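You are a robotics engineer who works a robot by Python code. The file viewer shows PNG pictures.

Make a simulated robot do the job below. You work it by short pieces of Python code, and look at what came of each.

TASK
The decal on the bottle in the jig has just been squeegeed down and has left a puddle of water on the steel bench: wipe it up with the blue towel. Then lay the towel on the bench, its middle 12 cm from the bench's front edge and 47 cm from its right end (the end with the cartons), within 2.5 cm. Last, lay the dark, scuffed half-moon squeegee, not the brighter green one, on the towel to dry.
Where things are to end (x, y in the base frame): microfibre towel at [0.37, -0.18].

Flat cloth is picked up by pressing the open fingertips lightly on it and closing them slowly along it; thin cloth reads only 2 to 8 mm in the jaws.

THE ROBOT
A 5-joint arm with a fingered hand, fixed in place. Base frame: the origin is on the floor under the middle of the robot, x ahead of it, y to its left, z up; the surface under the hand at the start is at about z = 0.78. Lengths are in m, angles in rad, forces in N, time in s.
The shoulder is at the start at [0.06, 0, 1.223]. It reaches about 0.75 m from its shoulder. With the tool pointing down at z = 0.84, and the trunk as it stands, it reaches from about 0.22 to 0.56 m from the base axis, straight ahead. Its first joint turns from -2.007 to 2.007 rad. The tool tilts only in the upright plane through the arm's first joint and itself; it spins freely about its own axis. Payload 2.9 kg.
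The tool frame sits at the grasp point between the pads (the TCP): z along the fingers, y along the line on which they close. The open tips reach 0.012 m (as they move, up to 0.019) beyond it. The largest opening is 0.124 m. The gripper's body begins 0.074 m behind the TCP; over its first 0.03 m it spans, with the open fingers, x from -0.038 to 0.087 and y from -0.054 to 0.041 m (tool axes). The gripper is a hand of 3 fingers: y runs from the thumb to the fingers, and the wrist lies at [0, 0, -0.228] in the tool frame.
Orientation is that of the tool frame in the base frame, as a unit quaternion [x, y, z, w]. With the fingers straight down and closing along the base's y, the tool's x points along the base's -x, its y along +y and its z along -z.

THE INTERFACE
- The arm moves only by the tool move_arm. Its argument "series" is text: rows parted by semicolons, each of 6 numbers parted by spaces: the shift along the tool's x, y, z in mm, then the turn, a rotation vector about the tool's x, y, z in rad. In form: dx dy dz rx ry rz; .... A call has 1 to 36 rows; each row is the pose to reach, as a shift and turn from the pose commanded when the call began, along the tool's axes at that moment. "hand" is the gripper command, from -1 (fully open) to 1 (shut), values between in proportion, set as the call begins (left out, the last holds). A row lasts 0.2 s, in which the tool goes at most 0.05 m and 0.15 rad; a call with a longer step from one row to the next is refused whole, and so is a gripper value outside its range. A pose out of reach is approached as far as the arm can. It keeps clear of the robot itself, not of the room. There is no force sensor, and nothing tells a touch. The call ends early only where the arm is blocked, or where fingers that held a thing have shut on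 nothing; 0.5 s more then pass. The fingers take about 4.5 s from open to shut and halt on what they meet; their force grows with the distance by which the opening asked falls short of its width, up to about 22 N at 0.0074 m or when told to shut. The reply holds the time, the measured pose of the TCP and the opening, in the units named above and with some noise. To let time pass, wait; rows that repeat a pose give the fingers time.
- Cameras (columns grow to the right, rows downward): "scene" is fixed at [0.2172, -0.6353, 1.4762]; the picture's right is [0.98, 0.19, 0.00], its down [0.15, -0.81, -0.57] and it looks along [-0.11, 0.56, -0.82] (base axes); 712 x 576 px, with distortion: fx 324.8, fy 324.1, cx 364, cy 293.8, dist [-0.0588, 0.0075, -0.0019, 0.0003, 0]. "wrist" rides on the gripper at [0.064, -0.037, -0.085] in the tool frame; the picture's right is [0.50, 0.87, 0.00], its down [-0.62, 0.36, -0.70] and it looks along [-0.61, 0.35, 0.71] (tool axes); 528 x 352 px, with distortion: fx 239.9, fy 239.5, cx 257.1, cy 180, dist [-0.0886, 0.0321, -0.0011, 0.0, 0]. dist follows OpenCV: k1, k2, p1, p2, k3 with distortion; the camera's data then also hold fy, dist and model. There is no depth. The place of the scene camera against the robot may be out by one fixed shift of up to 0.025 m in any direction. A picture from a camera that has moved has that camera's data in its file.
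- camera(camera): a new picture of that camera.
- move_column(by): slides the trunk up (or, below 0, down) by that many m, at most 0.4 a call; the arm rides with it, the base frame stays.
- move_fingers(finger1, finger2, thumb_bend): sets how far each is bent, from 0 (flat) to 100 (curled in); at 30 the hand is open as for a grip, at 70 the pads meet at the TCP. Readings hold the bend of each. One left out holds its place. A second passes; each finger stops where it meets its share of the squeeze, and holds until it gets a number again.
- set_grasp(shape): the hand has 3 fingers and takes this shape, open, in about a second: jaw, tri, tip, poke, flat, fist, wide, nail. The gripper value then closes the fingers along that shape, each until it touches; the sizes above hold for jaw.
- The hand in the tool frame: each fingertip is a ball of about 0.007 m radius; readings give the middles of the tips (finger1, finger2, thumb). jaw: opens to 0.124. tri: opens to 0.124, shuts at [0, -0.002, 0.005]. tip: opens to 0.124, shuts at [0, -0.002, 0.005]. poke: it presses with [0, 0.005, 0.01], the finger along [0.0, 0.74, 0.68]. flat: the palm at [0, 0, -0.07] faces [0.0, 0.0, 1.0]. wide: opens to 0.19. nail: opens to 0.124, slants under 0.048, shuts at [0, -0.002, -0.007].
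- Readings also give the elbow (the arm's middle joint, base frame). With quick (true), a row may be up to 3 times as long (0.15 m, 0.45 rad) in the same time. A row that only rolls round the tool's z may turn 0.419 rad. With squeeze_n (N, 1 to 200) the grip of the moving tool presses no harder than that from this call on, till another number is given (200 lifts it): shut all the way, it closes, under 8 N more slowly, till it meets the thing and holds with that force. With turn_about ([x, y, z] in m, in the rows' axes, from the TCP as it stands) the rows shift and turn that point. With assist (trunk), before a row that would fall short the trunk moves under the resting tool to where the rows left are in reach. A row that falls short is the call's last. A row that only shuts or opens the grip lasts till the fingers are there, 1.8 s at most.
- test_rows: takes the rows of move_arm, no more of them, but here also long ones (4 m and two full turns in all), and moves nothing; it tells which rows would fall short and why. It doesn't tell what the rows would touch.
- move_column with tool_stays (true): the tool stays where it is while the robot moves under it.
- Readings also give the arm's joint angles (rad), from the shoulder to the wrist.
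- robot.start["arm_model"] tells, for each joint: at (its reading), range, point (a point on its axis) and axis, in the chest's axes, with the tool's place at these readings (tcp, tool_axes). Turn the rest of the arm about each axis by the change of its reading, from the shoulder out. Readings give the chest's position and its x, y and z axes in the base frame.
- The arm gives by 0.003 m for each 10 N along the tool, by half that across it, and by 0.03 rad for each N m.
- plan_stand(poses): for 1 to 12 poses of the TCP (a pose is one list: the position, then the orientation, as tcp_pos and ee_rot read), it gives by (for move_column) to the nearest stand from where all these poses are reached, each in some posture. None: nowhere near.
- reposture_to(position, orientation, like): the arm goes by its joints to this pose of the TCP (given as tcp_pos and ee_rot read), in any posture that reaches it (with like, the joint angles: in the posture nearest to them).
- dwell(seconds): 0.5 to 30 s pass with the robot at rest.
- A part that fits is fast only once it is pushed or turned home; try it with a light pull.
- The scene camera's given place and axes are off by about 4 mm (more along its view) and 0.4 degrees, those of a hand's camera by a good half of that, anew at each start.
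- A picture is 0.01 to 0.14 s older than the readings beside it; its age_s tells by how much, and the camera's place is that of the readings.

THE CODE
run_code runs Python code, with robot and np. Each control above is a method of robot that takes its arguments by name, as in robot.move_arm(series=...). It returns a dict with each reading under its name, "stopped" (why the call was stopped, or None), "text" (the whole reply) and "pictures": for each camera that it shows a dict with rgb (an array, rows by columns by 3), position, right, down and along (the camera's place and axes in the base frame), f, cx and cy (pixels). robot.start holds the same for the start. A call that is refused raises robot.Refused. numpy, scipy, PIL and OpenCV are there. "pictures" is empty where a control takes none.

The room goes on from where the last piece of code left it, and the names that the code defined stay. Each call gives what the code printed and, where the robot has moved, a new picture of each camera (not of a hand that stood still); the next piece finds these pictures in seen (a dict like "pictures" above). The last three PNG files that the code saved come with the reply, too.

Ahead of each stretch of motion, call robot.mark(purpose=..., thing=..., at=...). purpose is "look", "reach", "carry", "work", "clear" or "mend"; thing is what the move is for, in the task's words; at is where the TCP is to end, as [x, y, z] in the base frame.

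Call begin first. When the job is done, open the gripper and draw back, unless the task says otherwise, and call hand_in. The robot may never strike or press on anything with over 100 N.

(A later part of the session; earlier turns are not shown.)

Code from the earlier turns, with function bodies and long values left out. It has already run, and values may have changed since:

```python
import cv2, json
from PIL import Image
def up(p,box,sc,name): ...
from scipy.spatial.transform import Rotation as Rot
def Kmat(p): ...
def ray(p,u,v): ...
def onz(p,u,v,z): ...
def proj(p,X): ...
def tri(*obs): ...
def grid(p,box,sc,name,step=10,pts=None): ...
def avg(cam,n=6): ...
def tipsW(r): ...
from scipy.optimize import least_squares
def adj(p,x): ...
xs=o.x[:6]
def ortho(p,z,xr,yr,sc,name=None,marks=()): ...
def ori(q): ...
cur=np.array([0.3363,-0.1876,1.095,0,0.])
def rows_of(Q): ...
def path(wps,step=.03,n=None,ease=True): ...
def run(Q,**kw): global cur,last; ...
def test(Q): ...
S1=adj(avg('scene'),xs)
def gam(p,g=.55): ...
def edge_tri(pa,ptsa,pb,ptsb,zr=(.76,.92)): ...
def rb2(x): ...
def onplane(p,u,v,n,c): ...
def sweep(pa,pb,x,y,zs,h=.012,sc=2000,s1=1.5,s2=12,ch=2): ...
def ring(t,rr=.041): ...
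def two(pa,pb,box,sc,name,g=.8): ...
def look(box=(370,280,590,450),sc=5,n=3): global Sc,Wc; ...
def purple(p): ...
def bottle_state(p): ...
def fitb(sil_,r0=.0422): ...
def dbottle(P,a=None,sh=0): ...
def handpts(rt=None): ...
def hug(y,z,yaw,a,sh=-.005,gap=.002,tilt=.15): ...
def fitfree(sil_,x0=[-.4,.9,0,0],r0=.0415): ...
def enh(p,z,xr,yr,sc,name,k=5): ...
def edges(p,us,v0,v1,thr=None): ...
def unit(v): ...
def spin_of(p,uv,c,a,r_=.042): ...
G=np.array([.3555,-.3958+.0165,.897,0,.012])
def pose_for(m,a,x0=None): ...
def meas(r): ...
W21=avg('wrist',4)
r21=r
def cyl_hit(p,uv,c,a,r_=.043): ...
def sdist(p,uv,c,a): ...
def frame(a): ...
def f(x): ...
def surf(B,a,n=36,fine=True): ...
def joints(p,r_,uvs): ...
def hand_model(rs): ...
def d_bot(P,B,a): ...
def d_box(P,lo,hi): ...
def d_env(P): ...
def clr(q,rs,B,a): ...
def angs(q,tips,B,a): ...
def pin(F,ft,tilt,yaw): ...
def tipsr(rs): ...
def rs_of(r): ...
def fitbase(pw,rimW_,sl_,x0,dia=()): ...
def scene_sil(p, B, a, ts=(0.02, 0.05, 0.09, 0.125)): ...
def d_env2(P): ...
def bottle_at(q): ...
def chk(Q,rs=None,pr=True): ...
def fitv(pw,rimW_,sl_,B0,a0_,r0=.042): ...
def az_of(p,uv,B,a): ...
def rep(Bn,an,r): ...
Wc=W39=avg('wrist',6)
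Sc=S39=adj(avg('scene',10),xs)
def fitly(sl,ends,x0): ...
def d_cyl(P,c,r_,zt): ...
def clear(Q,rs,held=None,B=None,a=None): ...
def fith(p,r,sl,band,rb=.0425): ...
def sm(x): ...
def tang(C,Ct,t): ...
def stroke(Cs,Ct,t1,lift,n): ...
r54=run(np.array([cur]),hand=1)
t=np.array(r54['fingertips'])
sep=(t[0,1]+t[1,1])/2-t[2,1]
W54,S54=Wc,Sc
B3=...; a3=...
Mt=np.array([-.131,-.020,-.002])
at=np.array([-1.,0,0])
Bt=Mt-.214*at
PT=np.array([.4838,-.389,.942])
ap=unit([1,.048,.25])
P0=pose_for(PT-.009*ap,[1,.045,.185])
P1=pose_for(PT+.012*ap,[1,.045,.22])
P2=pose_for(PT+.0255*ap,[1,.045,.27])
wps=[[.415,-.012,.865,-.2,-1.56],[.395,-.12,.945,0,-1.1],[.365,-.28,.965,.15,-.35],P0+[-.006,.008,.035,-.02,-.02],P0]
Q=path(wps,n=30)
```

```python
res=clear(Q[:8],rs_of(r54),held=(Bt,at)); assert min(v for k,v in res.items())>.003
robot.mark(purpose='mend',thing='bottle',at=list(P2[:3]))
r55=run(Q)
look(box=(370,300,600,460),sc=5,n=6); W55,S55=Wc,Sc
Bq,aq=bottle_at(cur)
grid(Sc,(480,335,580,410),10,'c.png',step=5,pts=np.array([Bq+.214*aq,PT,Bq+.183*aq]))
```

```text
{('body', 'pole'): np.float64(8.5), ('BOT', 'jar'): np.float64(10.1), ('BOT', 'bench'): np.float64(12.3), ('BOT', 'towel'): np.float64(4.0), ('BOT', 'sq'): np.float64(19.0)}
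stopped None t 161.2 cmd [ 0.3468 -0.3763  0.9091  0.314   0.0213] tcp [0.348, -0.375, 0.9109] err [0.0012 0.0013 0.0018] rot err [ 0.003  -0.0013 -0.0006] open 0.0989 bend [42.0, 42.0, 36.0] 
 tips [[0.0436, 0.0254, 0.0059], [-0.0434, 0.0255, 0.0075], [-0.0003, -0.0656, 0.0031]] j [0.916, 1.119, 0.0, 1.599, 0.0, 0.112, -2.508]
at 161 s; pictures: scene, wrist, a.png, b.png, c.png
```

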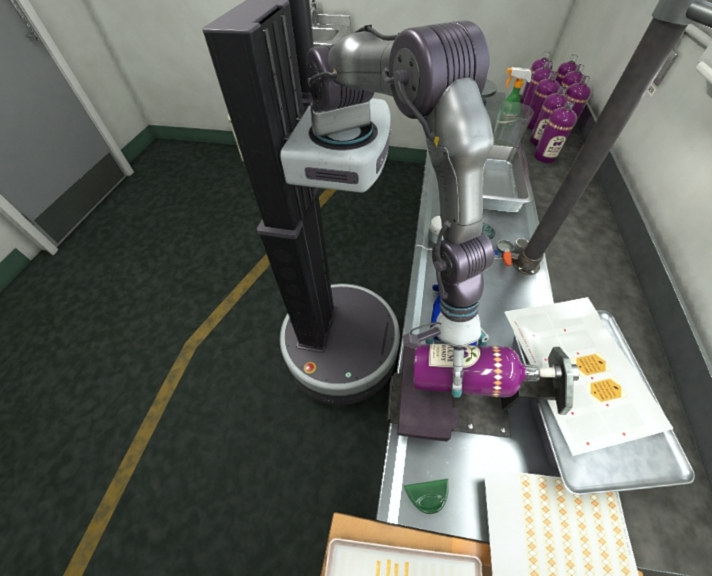

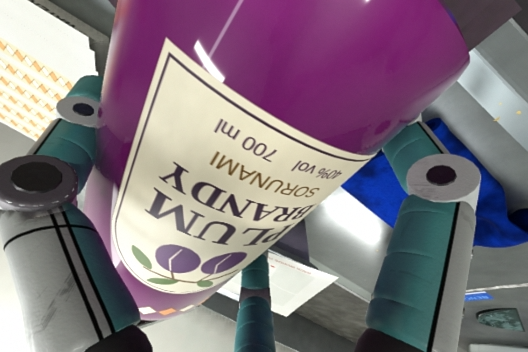

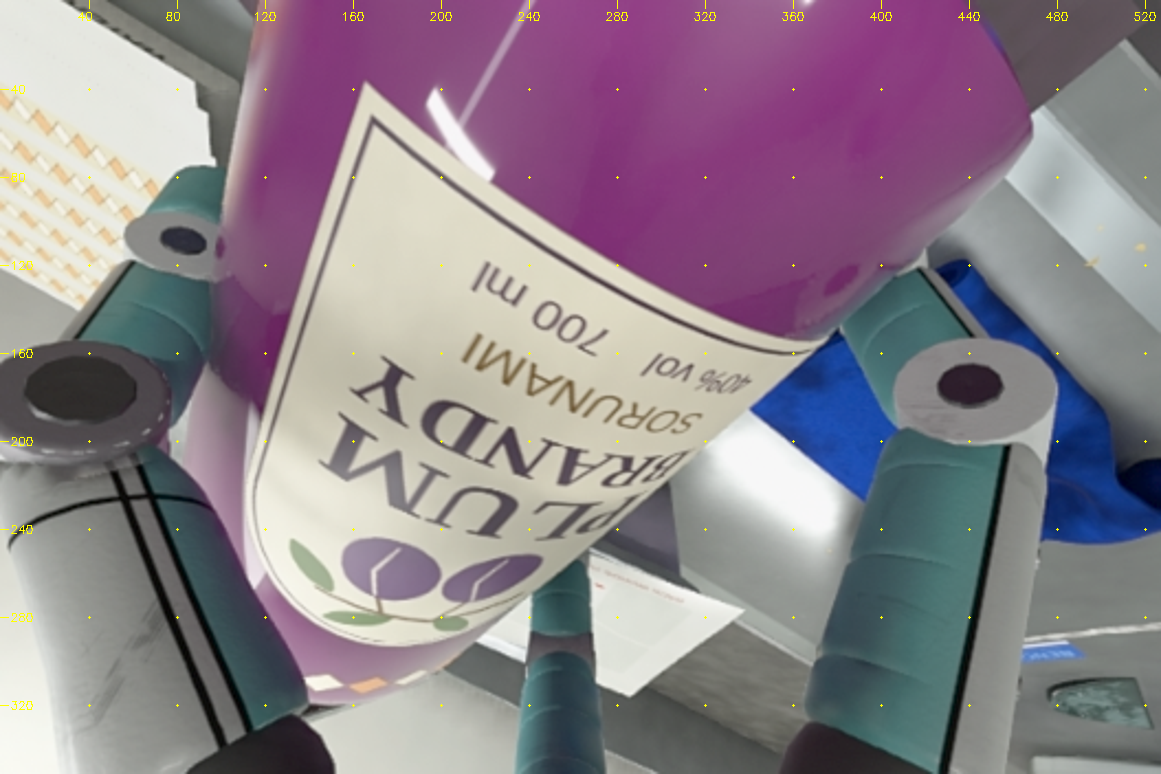

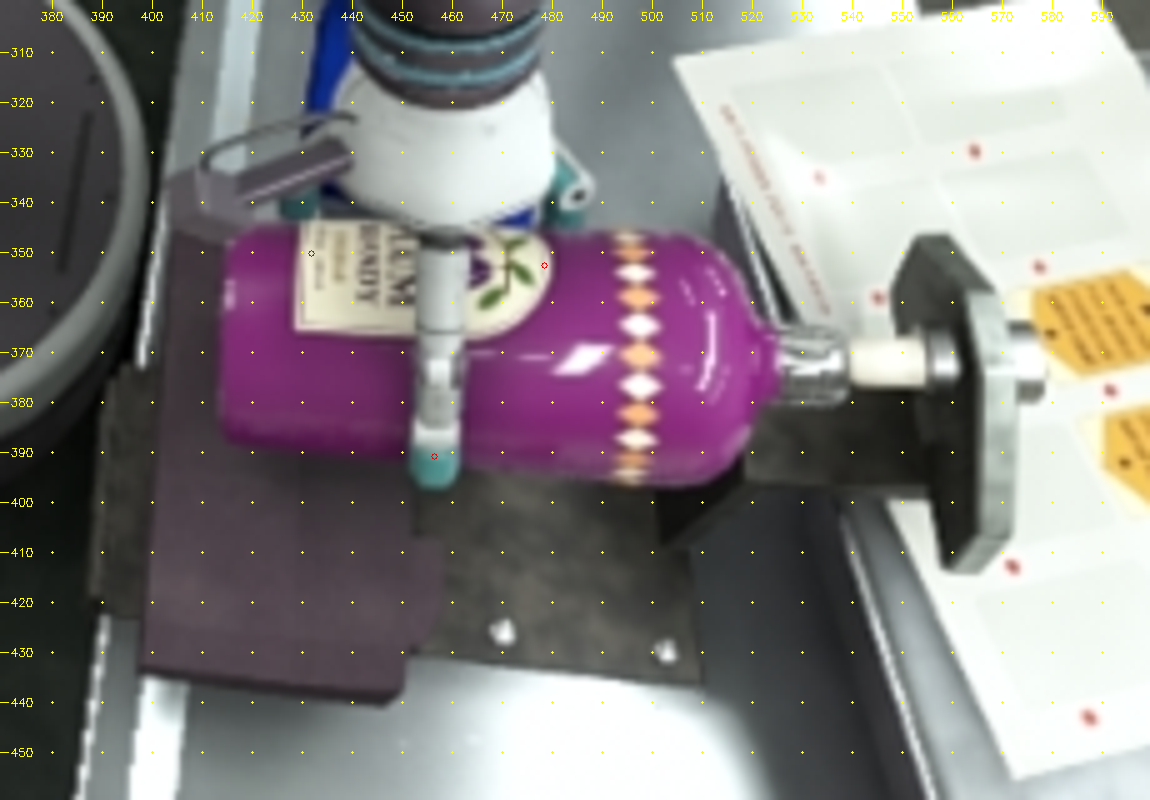

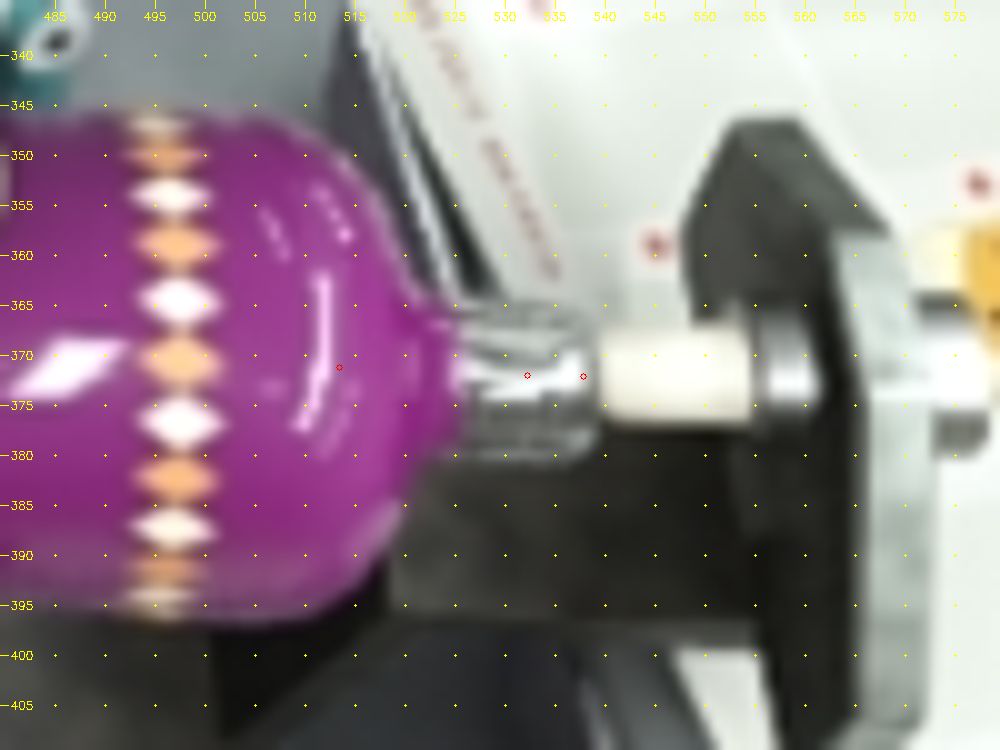

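```python
names=[n for n in ['S1','S16','S17','S18','S19','S20','S21','S22','S23','S24','S25','S55'] if n in globals()]
ims=[]
for n in names:
    im=np.array(Image.fromarray(globals()[n]['rgb']).crop((385,325,585,425)).resize((600,300),Image.LANCZOS)); cv2.putText(im,n,(5,20),0,.7,(255,255,0),2); ims.append(im)
if len(ims)%2: ims.append(ims[-1]*0)
Image.fromarray(np.concatenate([np.concatenate(ims[i:i+2],1) for i in range(0,len(ims),2)],0)).save('a.png')
Bo=np.array([.301,-.398,.898]); ao=unit([.972,.042,.232])
p,R=meas(r55); Bq,aq=R.apply(Bt)+p,R.apply(at)
for P_,B_,a_,uvs in [(S1,Bo,ao,[(512,372),(442.5,370),(427.5,370)]),(S55,Bq,aq,[(497.6,370.5),(428.7,365.5),(413.3,368)])]:
    print([round((cyl_hit(P_,uv,B_,a_,.0425)-B_)@a_,4) for uv in uvs],spin_of(P_,uvs[1],B_,a_))
```

```text
[np.float64(0.1395), np.float64(0.0281), np.float64(0.0027)] -22.838175059867027
[np.float64(0.1479), np.float64(0.0364), np.float64(0.0104)] -21.843873852435006
at 161 s; pictures: a.png
```

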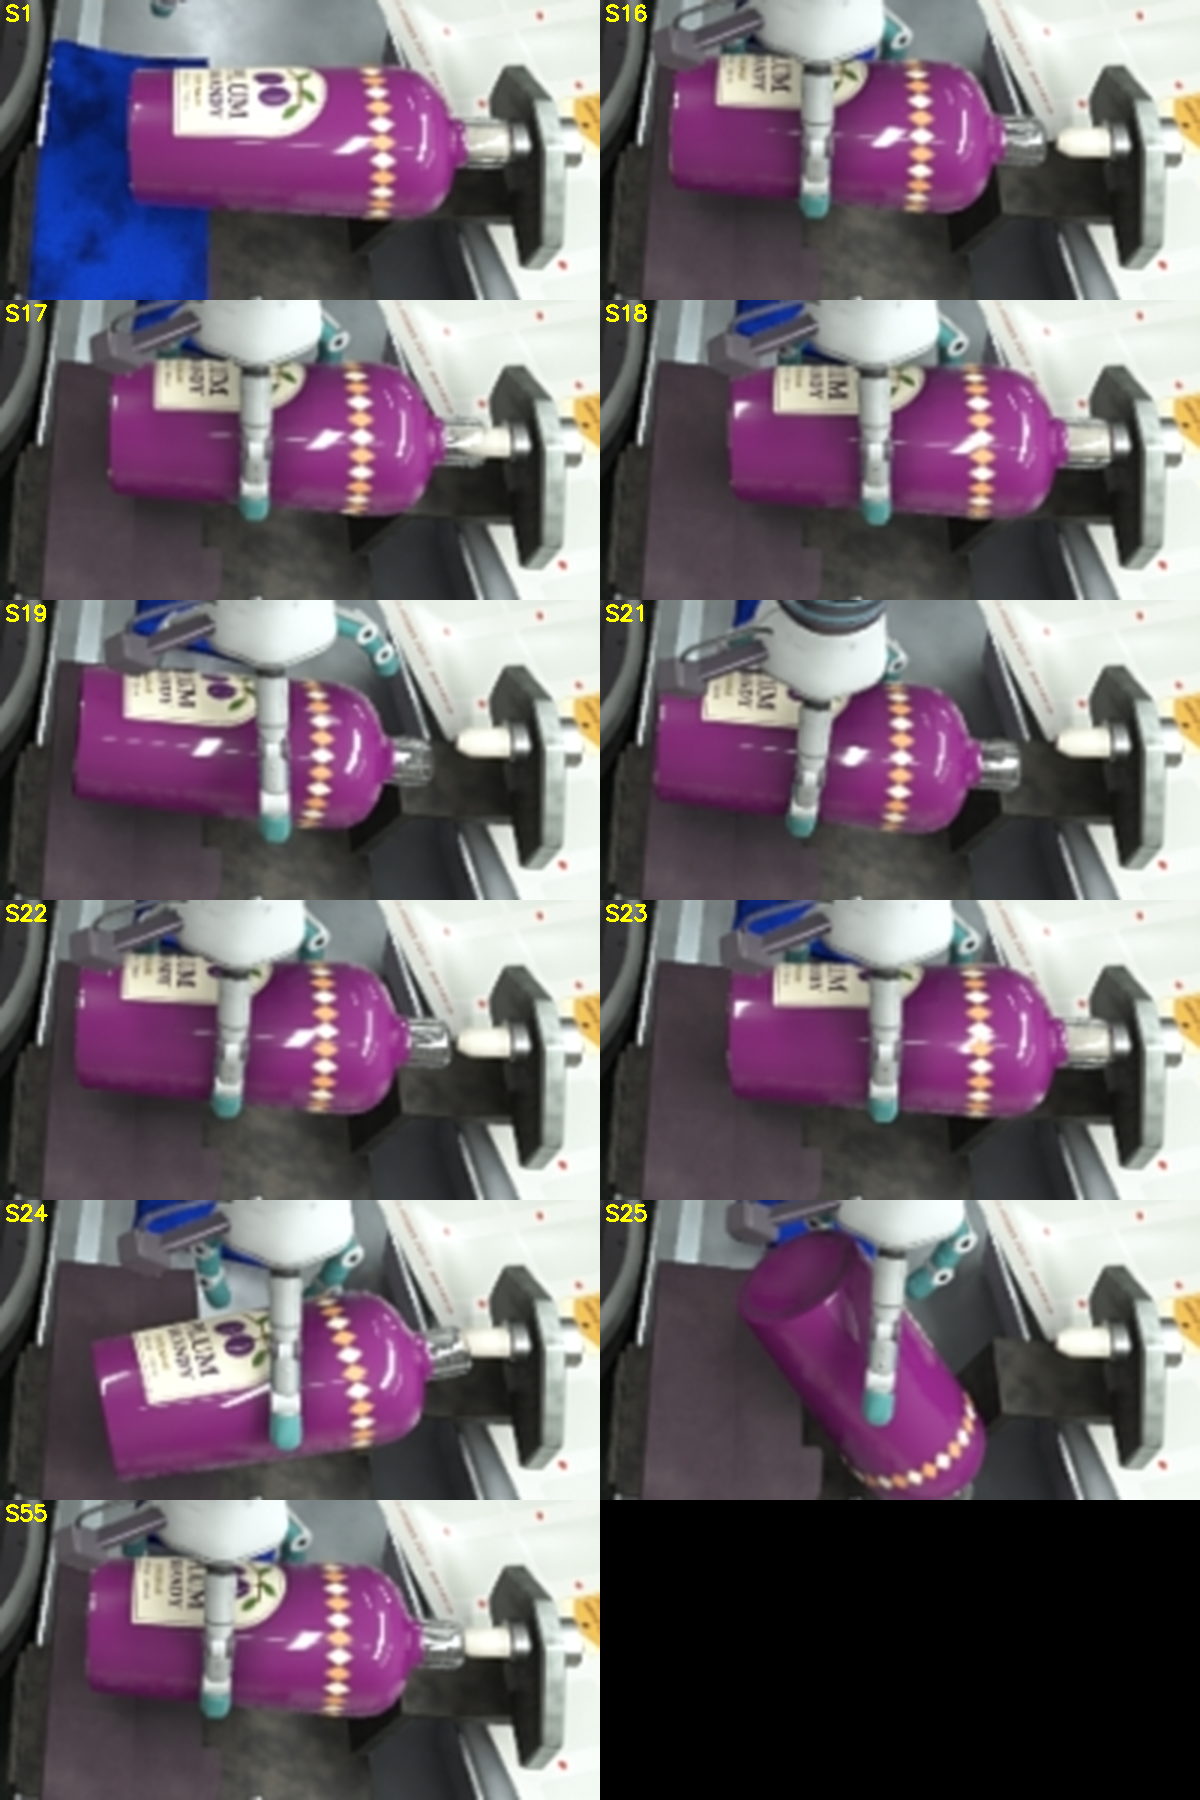

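```python
Mt=np.array([-.1393,-.020,-.002]); Bt=Mt-.214*at
print('mouth now (measured)',R.apply(Mt)+p,'cmd',ori(cur).apply(Mt)+cur[:3])
P1=pose_for(PT+.013*ap,[1,.045,.215]); P2=pose_for(PT+.0255*ap,[1,.045,.255]); print(P1,P2)
Q=path([P1,P2],n=9)
robot.mark(purpose='mend',thing='bottle',at=list(P2[:3]))
r56=run(Q)
look(box=(370,300,600,460),sc=5,n=6); W56,S56=Wc,Sc
two(S1,S56,(385,325,585,425),5,'b.png')
def flow(pa,pb,pts):
    g=lambda p:cv2.cvtColor(p['rgb'],cv2.COLOR_RGB2GRAY).astype(np.float32); A,B=g(pa),g(pb); out=[]
    for u,v in pts:
        T=cv2.resize(A[v-10:v+11,u-10:u+11],None,fx=4,fy=4,interpolation=cv2.INTER_CUBIC); I=cv2.resize(B[v-35:v+36,u-35:u+36],None,fx=4,fy=4,interpolation=cv2.INTER_CUBIC)
        m=cv2.matchTemplate(I,T,cv2.TM_CCOEFF_NORMED); _,s,_,l=cv2.minMaxLoc(m); out.append((l[0]/4-25,l[1]/4-25,round(s,2)))
    print(out); return out
LP=[(169,53),(255,145),(172,178),(160,205),(175,258),(222,262),(150,280),(310,168)]
flow(W54,W55,LP); flow(W55,W56,LP);
```

```text
mouth now (measured) [ 0.4844 -0.3879  0.9433] cmd [ 0.4832 -0.3891  0.9413]
[ 0.3611 -0.3758  0.9086  0.3497  0.015 ] [ 0.3748 -0.3754  0.906   0.3974  0.0054]
stopped None t 163.5 cmd [ 0.3748 -0.3754  0.906   0.3974  0.0054] tcp [0.3732, -0.375, 0.9065] err [-0.0016  0.0004  0.0005] rot err [0.0017 0.0089 0.0138] open 0.0981 bend [43.0, 42.0, 36.0] 
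 tips [[0.042, 0.0241, 0.0059], [-0.0434, 0.0255, 0.0075], [-0.0003, -0.0656, 0.0031]] j [0.874, 1.15, 0.0, 1.588, 0.0, 0.012, -2.464]
[(-0.5, 0.75, 1.0), (-0.5, 1.0, 0.99), (-0.25, 0.25, 1.0), (-0.25, 0.0, 0.99), (-0.25, -0.25, 0.91), (-0.25, -0.25, 0.99), (0.25, -0.5, 0.98), (-0.25, 0.75, 0.99)]
[(-5.0, -1.5, 1.0), (-3.25, -1.25, 0.99), (-2.75, -0.5, 1.0), (-2.0, -0.25, 0.99), (-0.75, -0.25, 0.99), (-0.5, -0.25, 0.99), (0.0, 0.0, 1.0), (-2.0, -1.25, 0.98)]
at 163 s; pictures: scene, wrist, a.png, b.png
```

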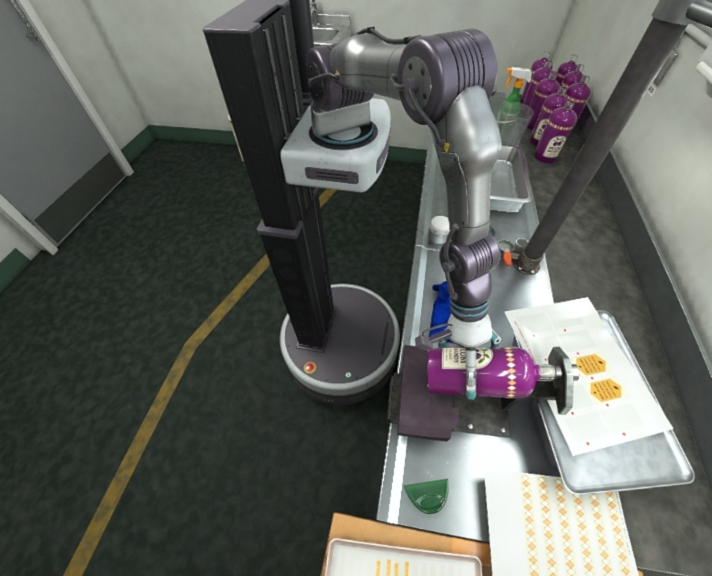

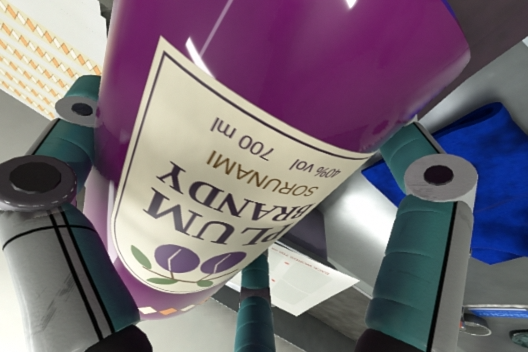

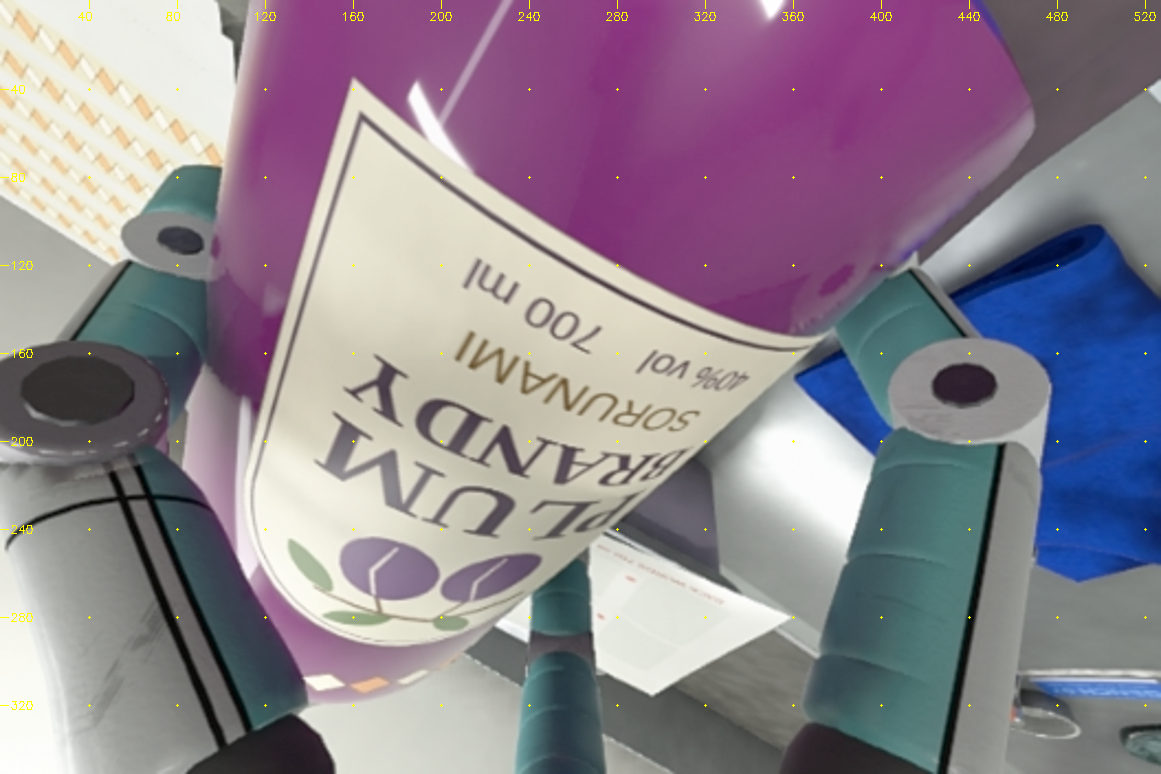

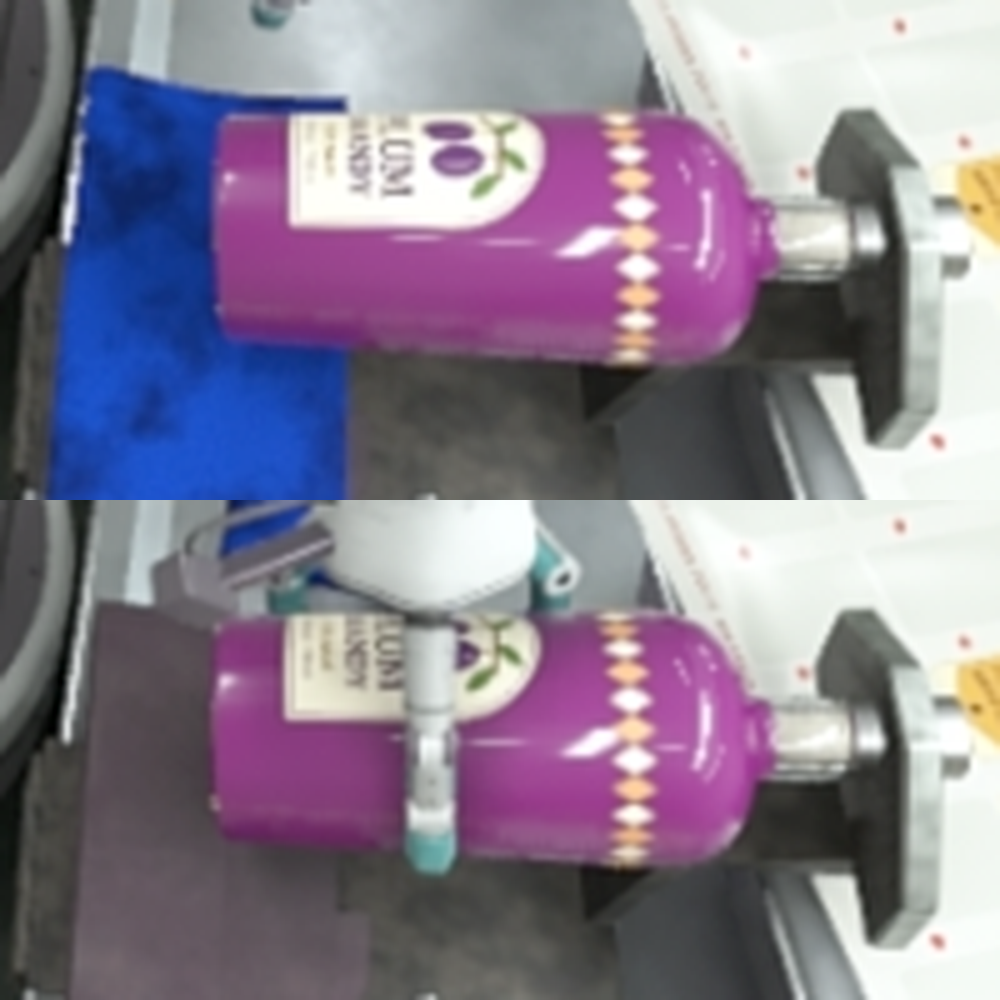

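```python
robot.mark(purpose='mend',thing='bottle',at=list(cur[:3]))
r57=last=robot.move_fingers(finger1=39,finger2=38,thumb_bend=26)
print(r57['bend'],r57['fingertips'],r57['tcp_pos'],r57['stopped'],r57['clock'])
seq=[adj(robot.camera(camera='scene')['pictures']['scene'],xs) for i in range(6)]
ims=[np.array(Image.fromarray(p_['rgb']).crop((385,325,585,425)).resize((600,300),Image.LANCZOS)) for p_ in seq]
Image.fromarray(np.concatenate([np.concatenate(ims[i:i+2],1) for i in range(0,6,2)],0)).save('a.png')
```

```text
[38.0, 37.0, 26.0] [[0.0484, 0.0278, 0.0052], [-0.05, 0.0289, 0.0063], [0.0006, -0.0767, 0.0012]] [0.3745, -0.3737, 0.9063] None 164.7
at 165 s; pictures: scene, wrist, a.png
```

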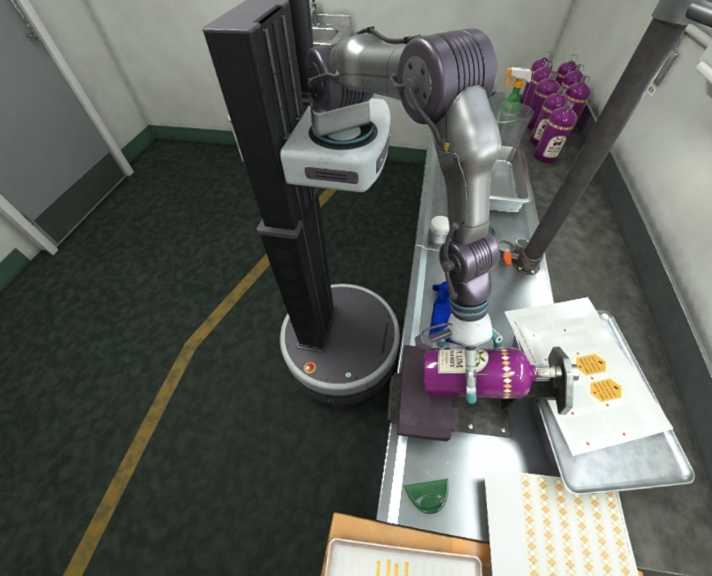

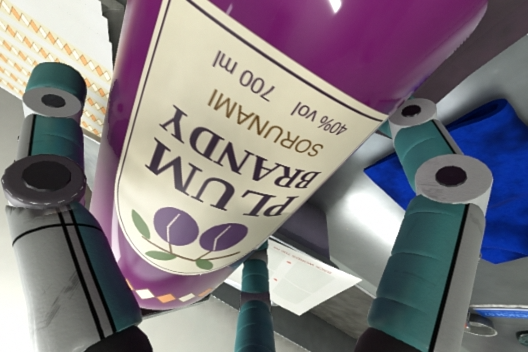

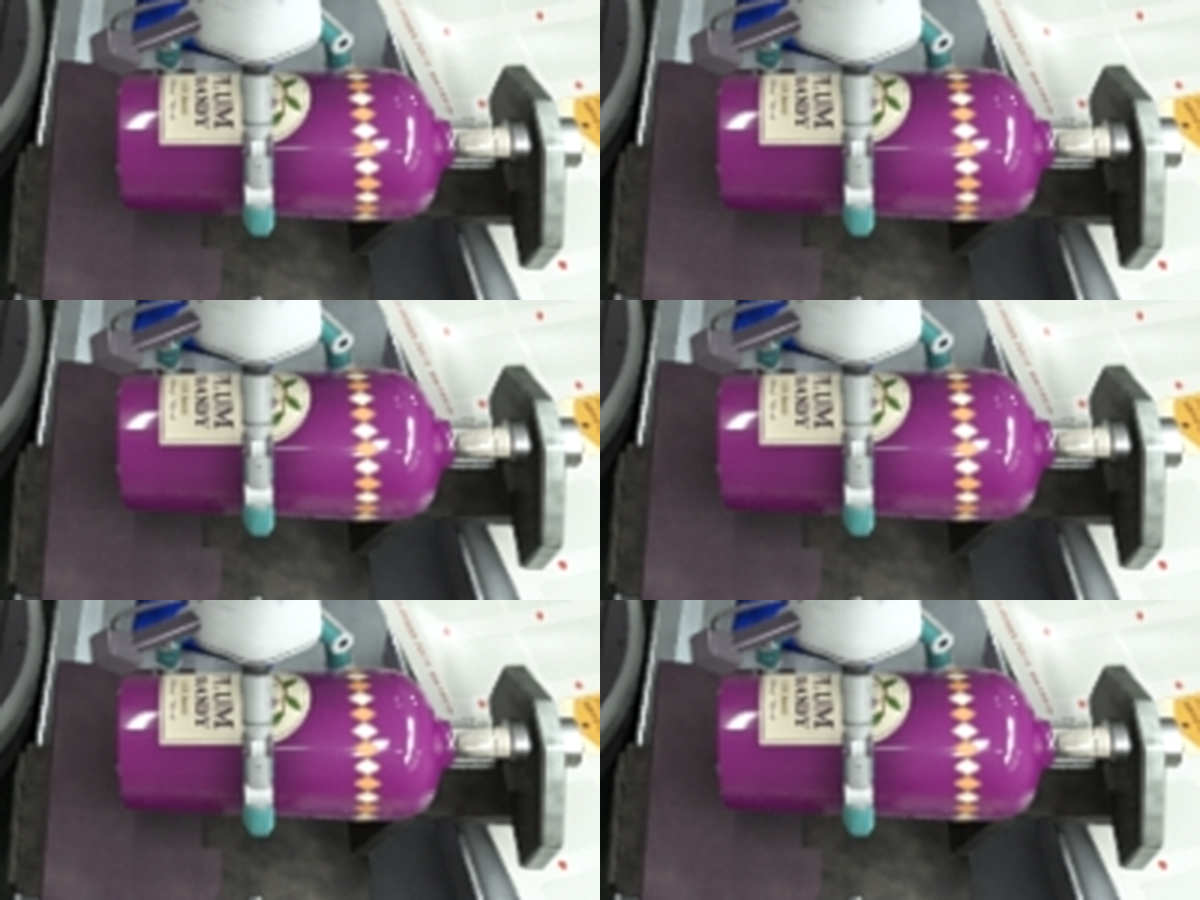

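```python
W57=avg('wrist',6); S57=adj(avg('scene',10),xs)
grid(gam(W56,.8),(90,0,400,330),3.2,'a.png',step=20)
grid(gam(W57,.8),(90,0,400,330),3.2,'b.png',step=20)
two(S56,S57,(400,335,580,410),6.5,'c.png')
```

```text
at 165 s; pictures: a.png, b.png, c.png
```

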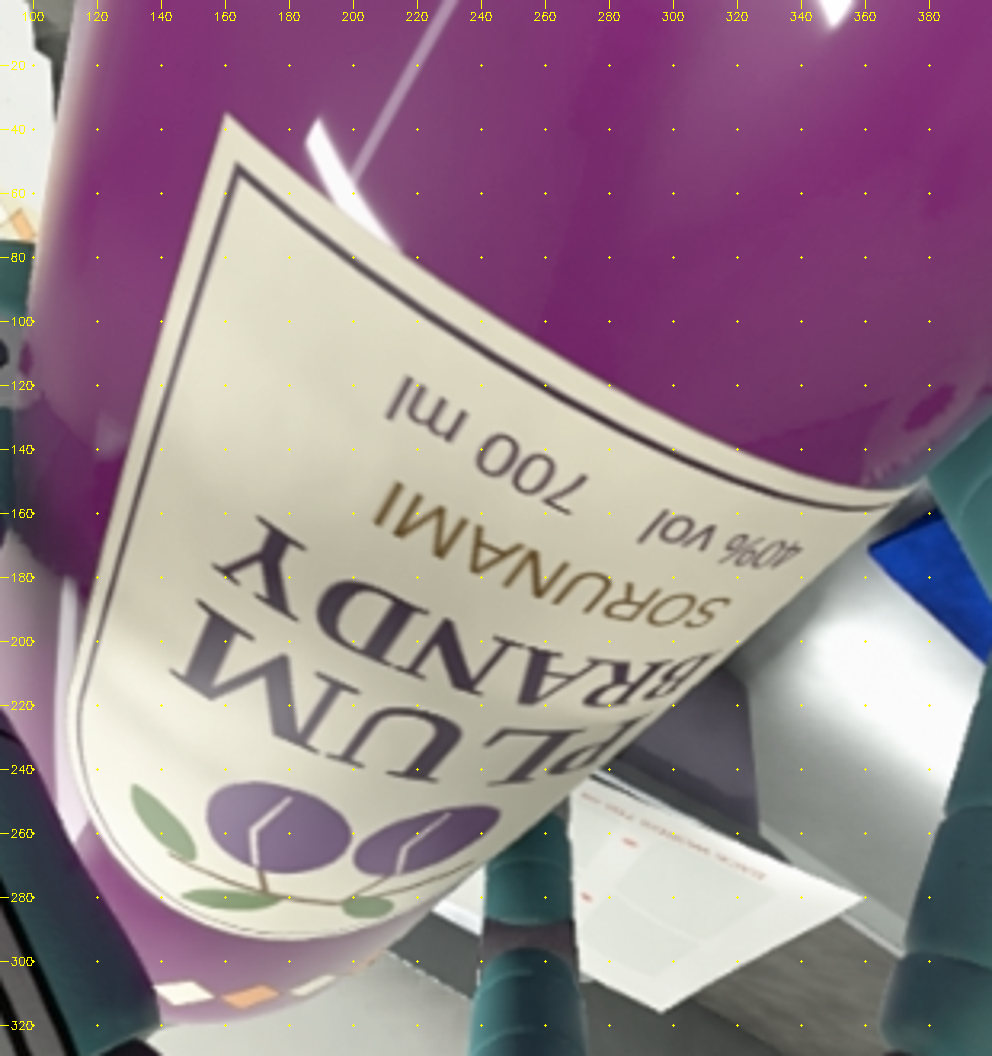

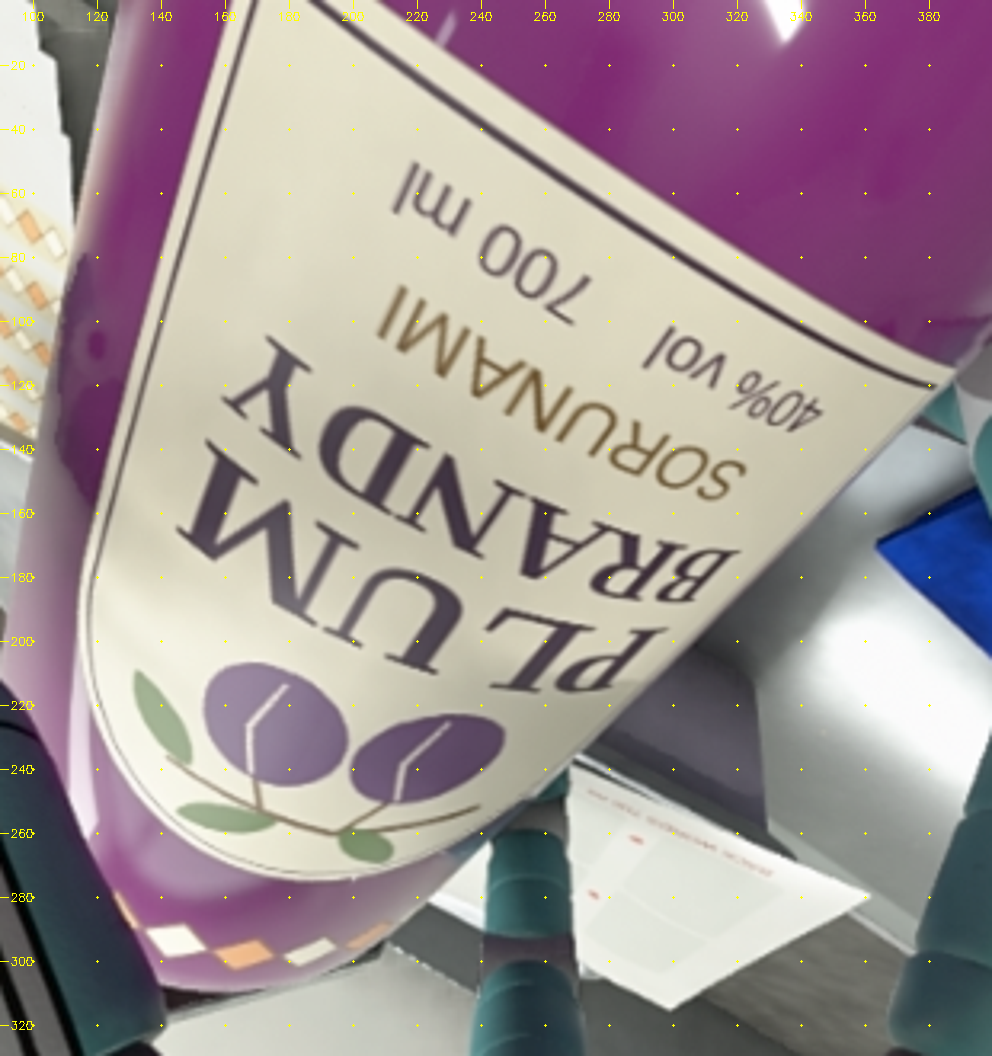

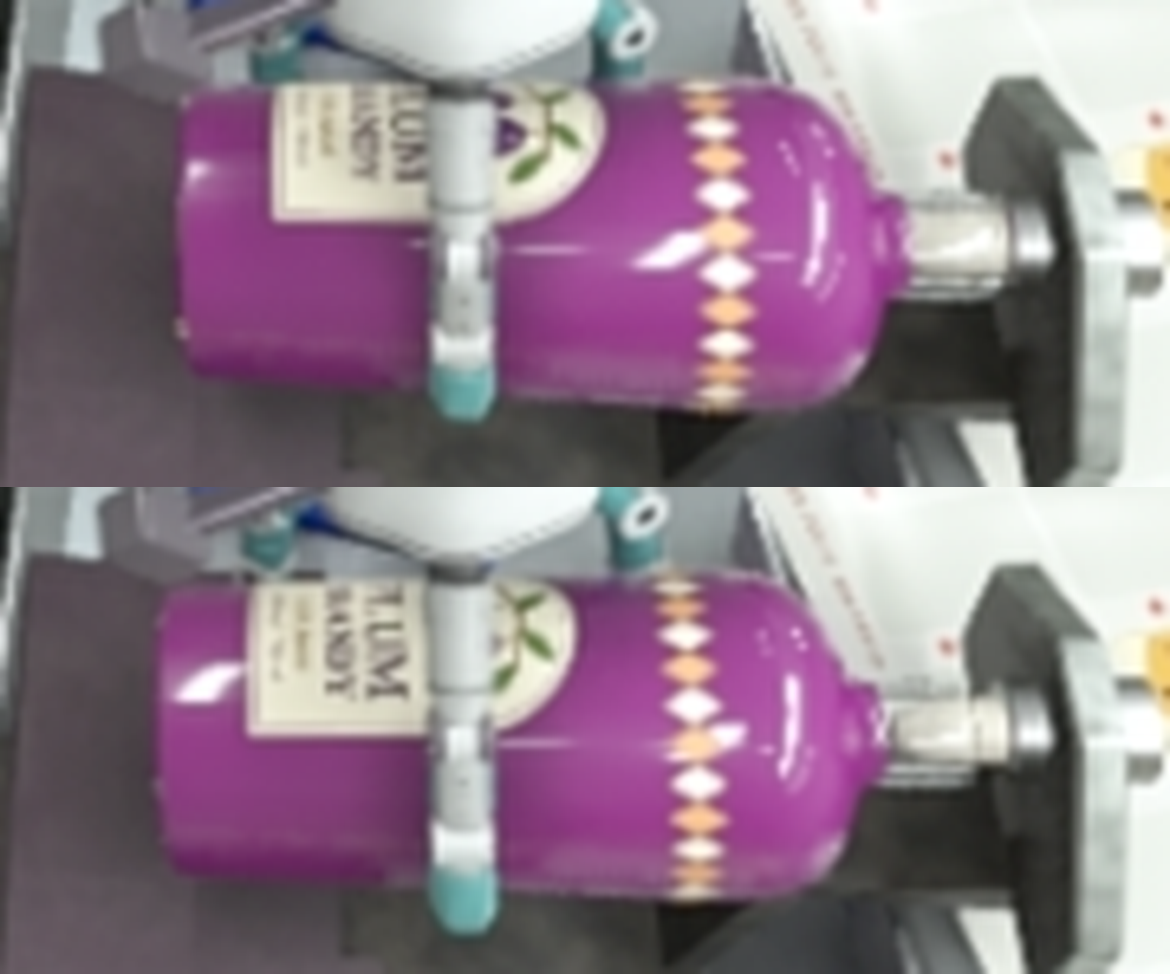

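```python
def px(X,Y): return (90+X/3.2-.5,Y/3.2-.5)
A=[(408,378),(388,418),(500,455),(534,473),(398,485),(378,525),(281,531),(252,833),(291,797),(447,814),(403,851),(133,786),(368,908),(249,997),(183,993),(660,510),(640,540),(265,889)]
Bp=[(417,164),(396,211),(504,250),(539,272),(403,288),(380,338),(287,354),(250,726),(287,686),(449,723),(404,765),(137,671),(366,846),(244,954),(175,940),(672,328),(647,364),(259,808)]
A=np.array([px(*x) for x in A]); Bp=np.array([px(*x) for x in Bp])
Bw,aw,_,_=fith(W56,r56,[(W56,113,3),(W56,102,62),(W56,83,192),(W56,456,76),(W56,420,111),(W56,360,167),(W56,300,222),(W56,235,276)],[(146.7,309.8),(167.3,311)])
X56=np.array([cyl_hit(W56,uv,Bw,aw,.0425) for uv in A]); Cw=Bw+.087*aw
def relpose(Wp,uvs,idx=None,extra=None):
    X=X56 if idx is None else X56[idx]
    def f(x):
        Rr=Rot.from_rotvec(x[3:]); out=(proj(Wp,Rr.apply(X-Cw)+Cw+x[:3])-uvs).ravel()
        if extra: out=np.r_[out,[(sdist(Wp,uv,Cw+x[:3],Rr.apply(aw))-.0425)/.0005 for uv in extra]]
        return out
    o=least_squares(f,np.zeros(6),x_scale=[.01]*3+[.1]*3); print('shift',o.x[:3],'rot',o.x[3:],'rms',o.fun.std()); return o.x
x=relpose(W57,Bp,extra=[(124,10),(112,75),(92,190),(330,172),(280,226)])
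p56,R56=meas(r56); Bq,aq=R56.apply(Bt)+p56,R56.apply(at); Rr=Rot.from_rotvec(x[3:])
B57,a57=Rr.apply(Bq-Cw)+Cw+x[:3],Rr.apply(aq)
print('before',Bq,aq,Bq+.214*aq,d_bot(tipsW(r56),Bq,aq)); print('after ',B57,a57,B57+.214*a57,d_bot(tipsW(r57),B57,a57))
print((meas(r57)[1]*ori(cur).inv()).as_rotvec())
```

```text
B [ 0.2896 -0.3973  0.8958] a [0.9614 0.0538 0.2699] Bt [ 0.0848 -0.0196 -0.004 ] at [-0.9995 -0.0121 -0.0304] Ct [-0.0021 -0.0207 -0.0067] [-0.5 -0.1  0.5 -0.5 -0.2  0.1  0.5  0.   0.1 -0.1 -0.4 -1. ]
shift [-0.0044 -0.0019 -0.0058] rot [ 0.0996 -0.029   0.0355] rms 0.65942048771283
before [ 0.2999 -0.3977  0.8965] [0.9695 0.0565 0.2383] [ 0.5074 -0.3856  0.9475] [0.0023 0.004  0.0034]
after  [ 0.2965 -0.3998  0.888 ] [0.96   0.0653 0.2724] [ 0.5019 -0.3859  0.9463] [0.0068 0.0072 0.0132]
[-0.003   0.0009  0.0022]
at 165 s; pictures: none, as the robot has not moved
```

```python
q=cur.copy(); q[:3]+=ori(cur).apply([0,.0032,0])
robot.mark(purpose='clear',thing='bottle',at=list(q[:3]))
r58=run(path([q],n=4))
W58=avg('wrist',4); S58=adj(avg('scene',6),xs)
two(S57,S58,(400,335,580,410),6.5,'c.png')
def track(pa,pb,uvs):
    o=flow(pa,pb,[(int(round(u)),int(round(v))) for u,v in uvs]); return uvs+np.array(o)[:,:2]
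U58=track(W57,W58,Bp); x=relpose(W58,U58)
def now(x,r):
    Rr=Rot.from_rotvec(x[3:]); B,a=Rr.apply(Bq-Cw)+Cw+x[:3],Rr.apply(aq); print(B,a,B+.214*a,d_bot(tipsW(r),B,a)); return B,a
B58,a58=now(x,r58)
```

```text
stopped None t 166.0 cmd [ 0.3749 -0.3723  0.905   0.3974  0.0054] tcp [0.3736, -0.3723, 0.9072] err [-0.0013  0.      0.0022] rot err [-0.0018 -0.002   0.0008] open 0.0978 bend [39.0, 37.0, 30.0] 
 tips [[0.0464, 0.0274, 0.0045], [-0.05, 0.0289, 0.0063], [0.0001, -0.0768, 0.0023]] j [0.869, 1.147, 0.0, 1.607, 0.0, -0.012, -2.447]
[(1.0, 3.5, 0.67), (9.5, 14.5, 0.61), (-23.25, -7.75, 0.58), (18.0, 8.75, 0.59), (5.75, -25.0, 0.66), (5.75, -25.0, 0.62), (-16.0, 12.5, 0.88), (2.25, -11.5, 0.95), (4.0, -13.75, 0.99), (7.0, -13.25, 0.99), (5.25, -11.5, 0.95), (-0.75, -12.0, 0.97), (3.75, -8.75, 0.91), (1.75, -5.25, 0.98), (0.75, -5.0, 0.97), (13.25, 8.0, 0.6), (-5.0, 5.0, 0.59), (2.5, -9.0, 0.93)]
shift [-0.0065 -0.0012 -0.0084] rot [0.0784 0.0037 0.004 ] rms 10.216129217008733
[ 0.2933 -0.3975  0.888 ] [0.9702 0.0417 0.2386] [ 0.501  -0.3885  0.939 ] [0.0058 0.0072 0.0136]
at 166 s; pictures: scene, wrist, c.png
```

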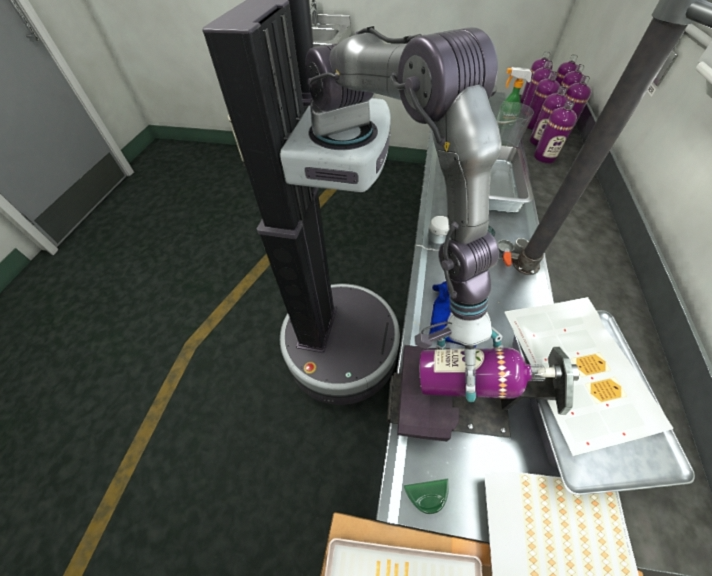

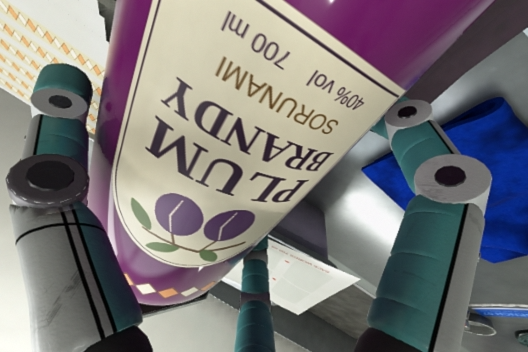

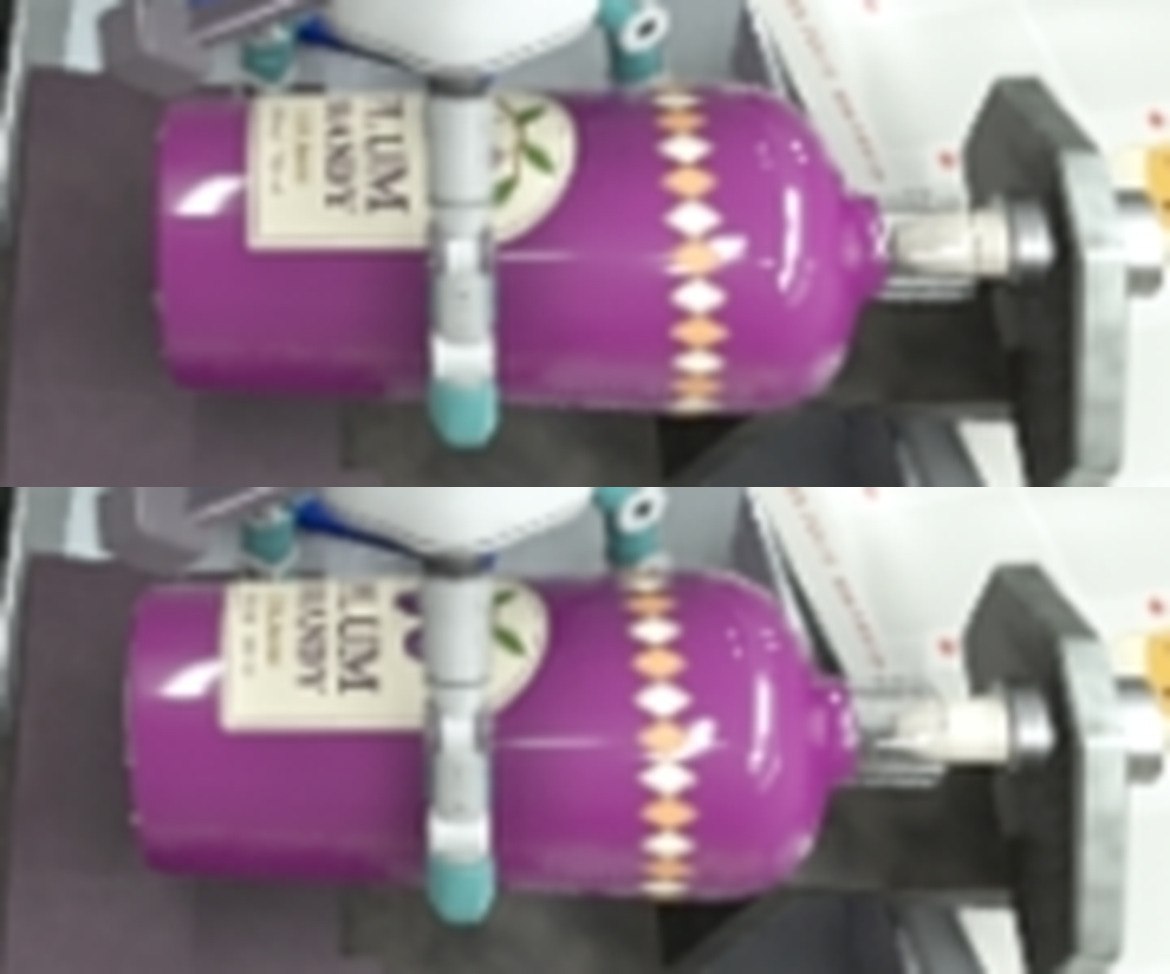

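```python
W59=avg('wrist',6); S59=adj(avg('scene',8),xs)
two(S58,S59,(400,335,580,410),6.5,'c.png')
grid(gam(W59,.8),(90,0,400,330),3.2,'b.png',step=20)
names=[n for n in ['W%d'%i for i in range(2,35)] if n in globals()]; print(names)
ims=[]
for n in names:
    im=np.array(Image.fromarray(gam(globals()[n],.7)['rgb']).resize((330,220))); cv2.putText(im,n,(5,20),0,.7,(255,255,0),2); ims.append(im)
while len(ims)%4: ims.append(ims[-1]*0)
Image.fromarray(np.concatenate([np.concatenate(ims[i:i+4],1) for i in range(0,len(ims),4)],0)).save('a.png')
```

```text
['W2', 'W3', 'W4', 'W5', 'W6', 'W7', 'W8', 'W9', 'W10', 'W11', 'W12', 'W13', 'W14', 'W15', 'W16', 'W18', 'W19', 'W20', 'W21', 'W22', 'W23', 'W24', 'W25', 'W26', 'W27', 'W28', 'W29', 'W30', 'W31', 'W32', 'W33', 'W34']
at 166 s; pictures: c.png, b.png, a.png
```

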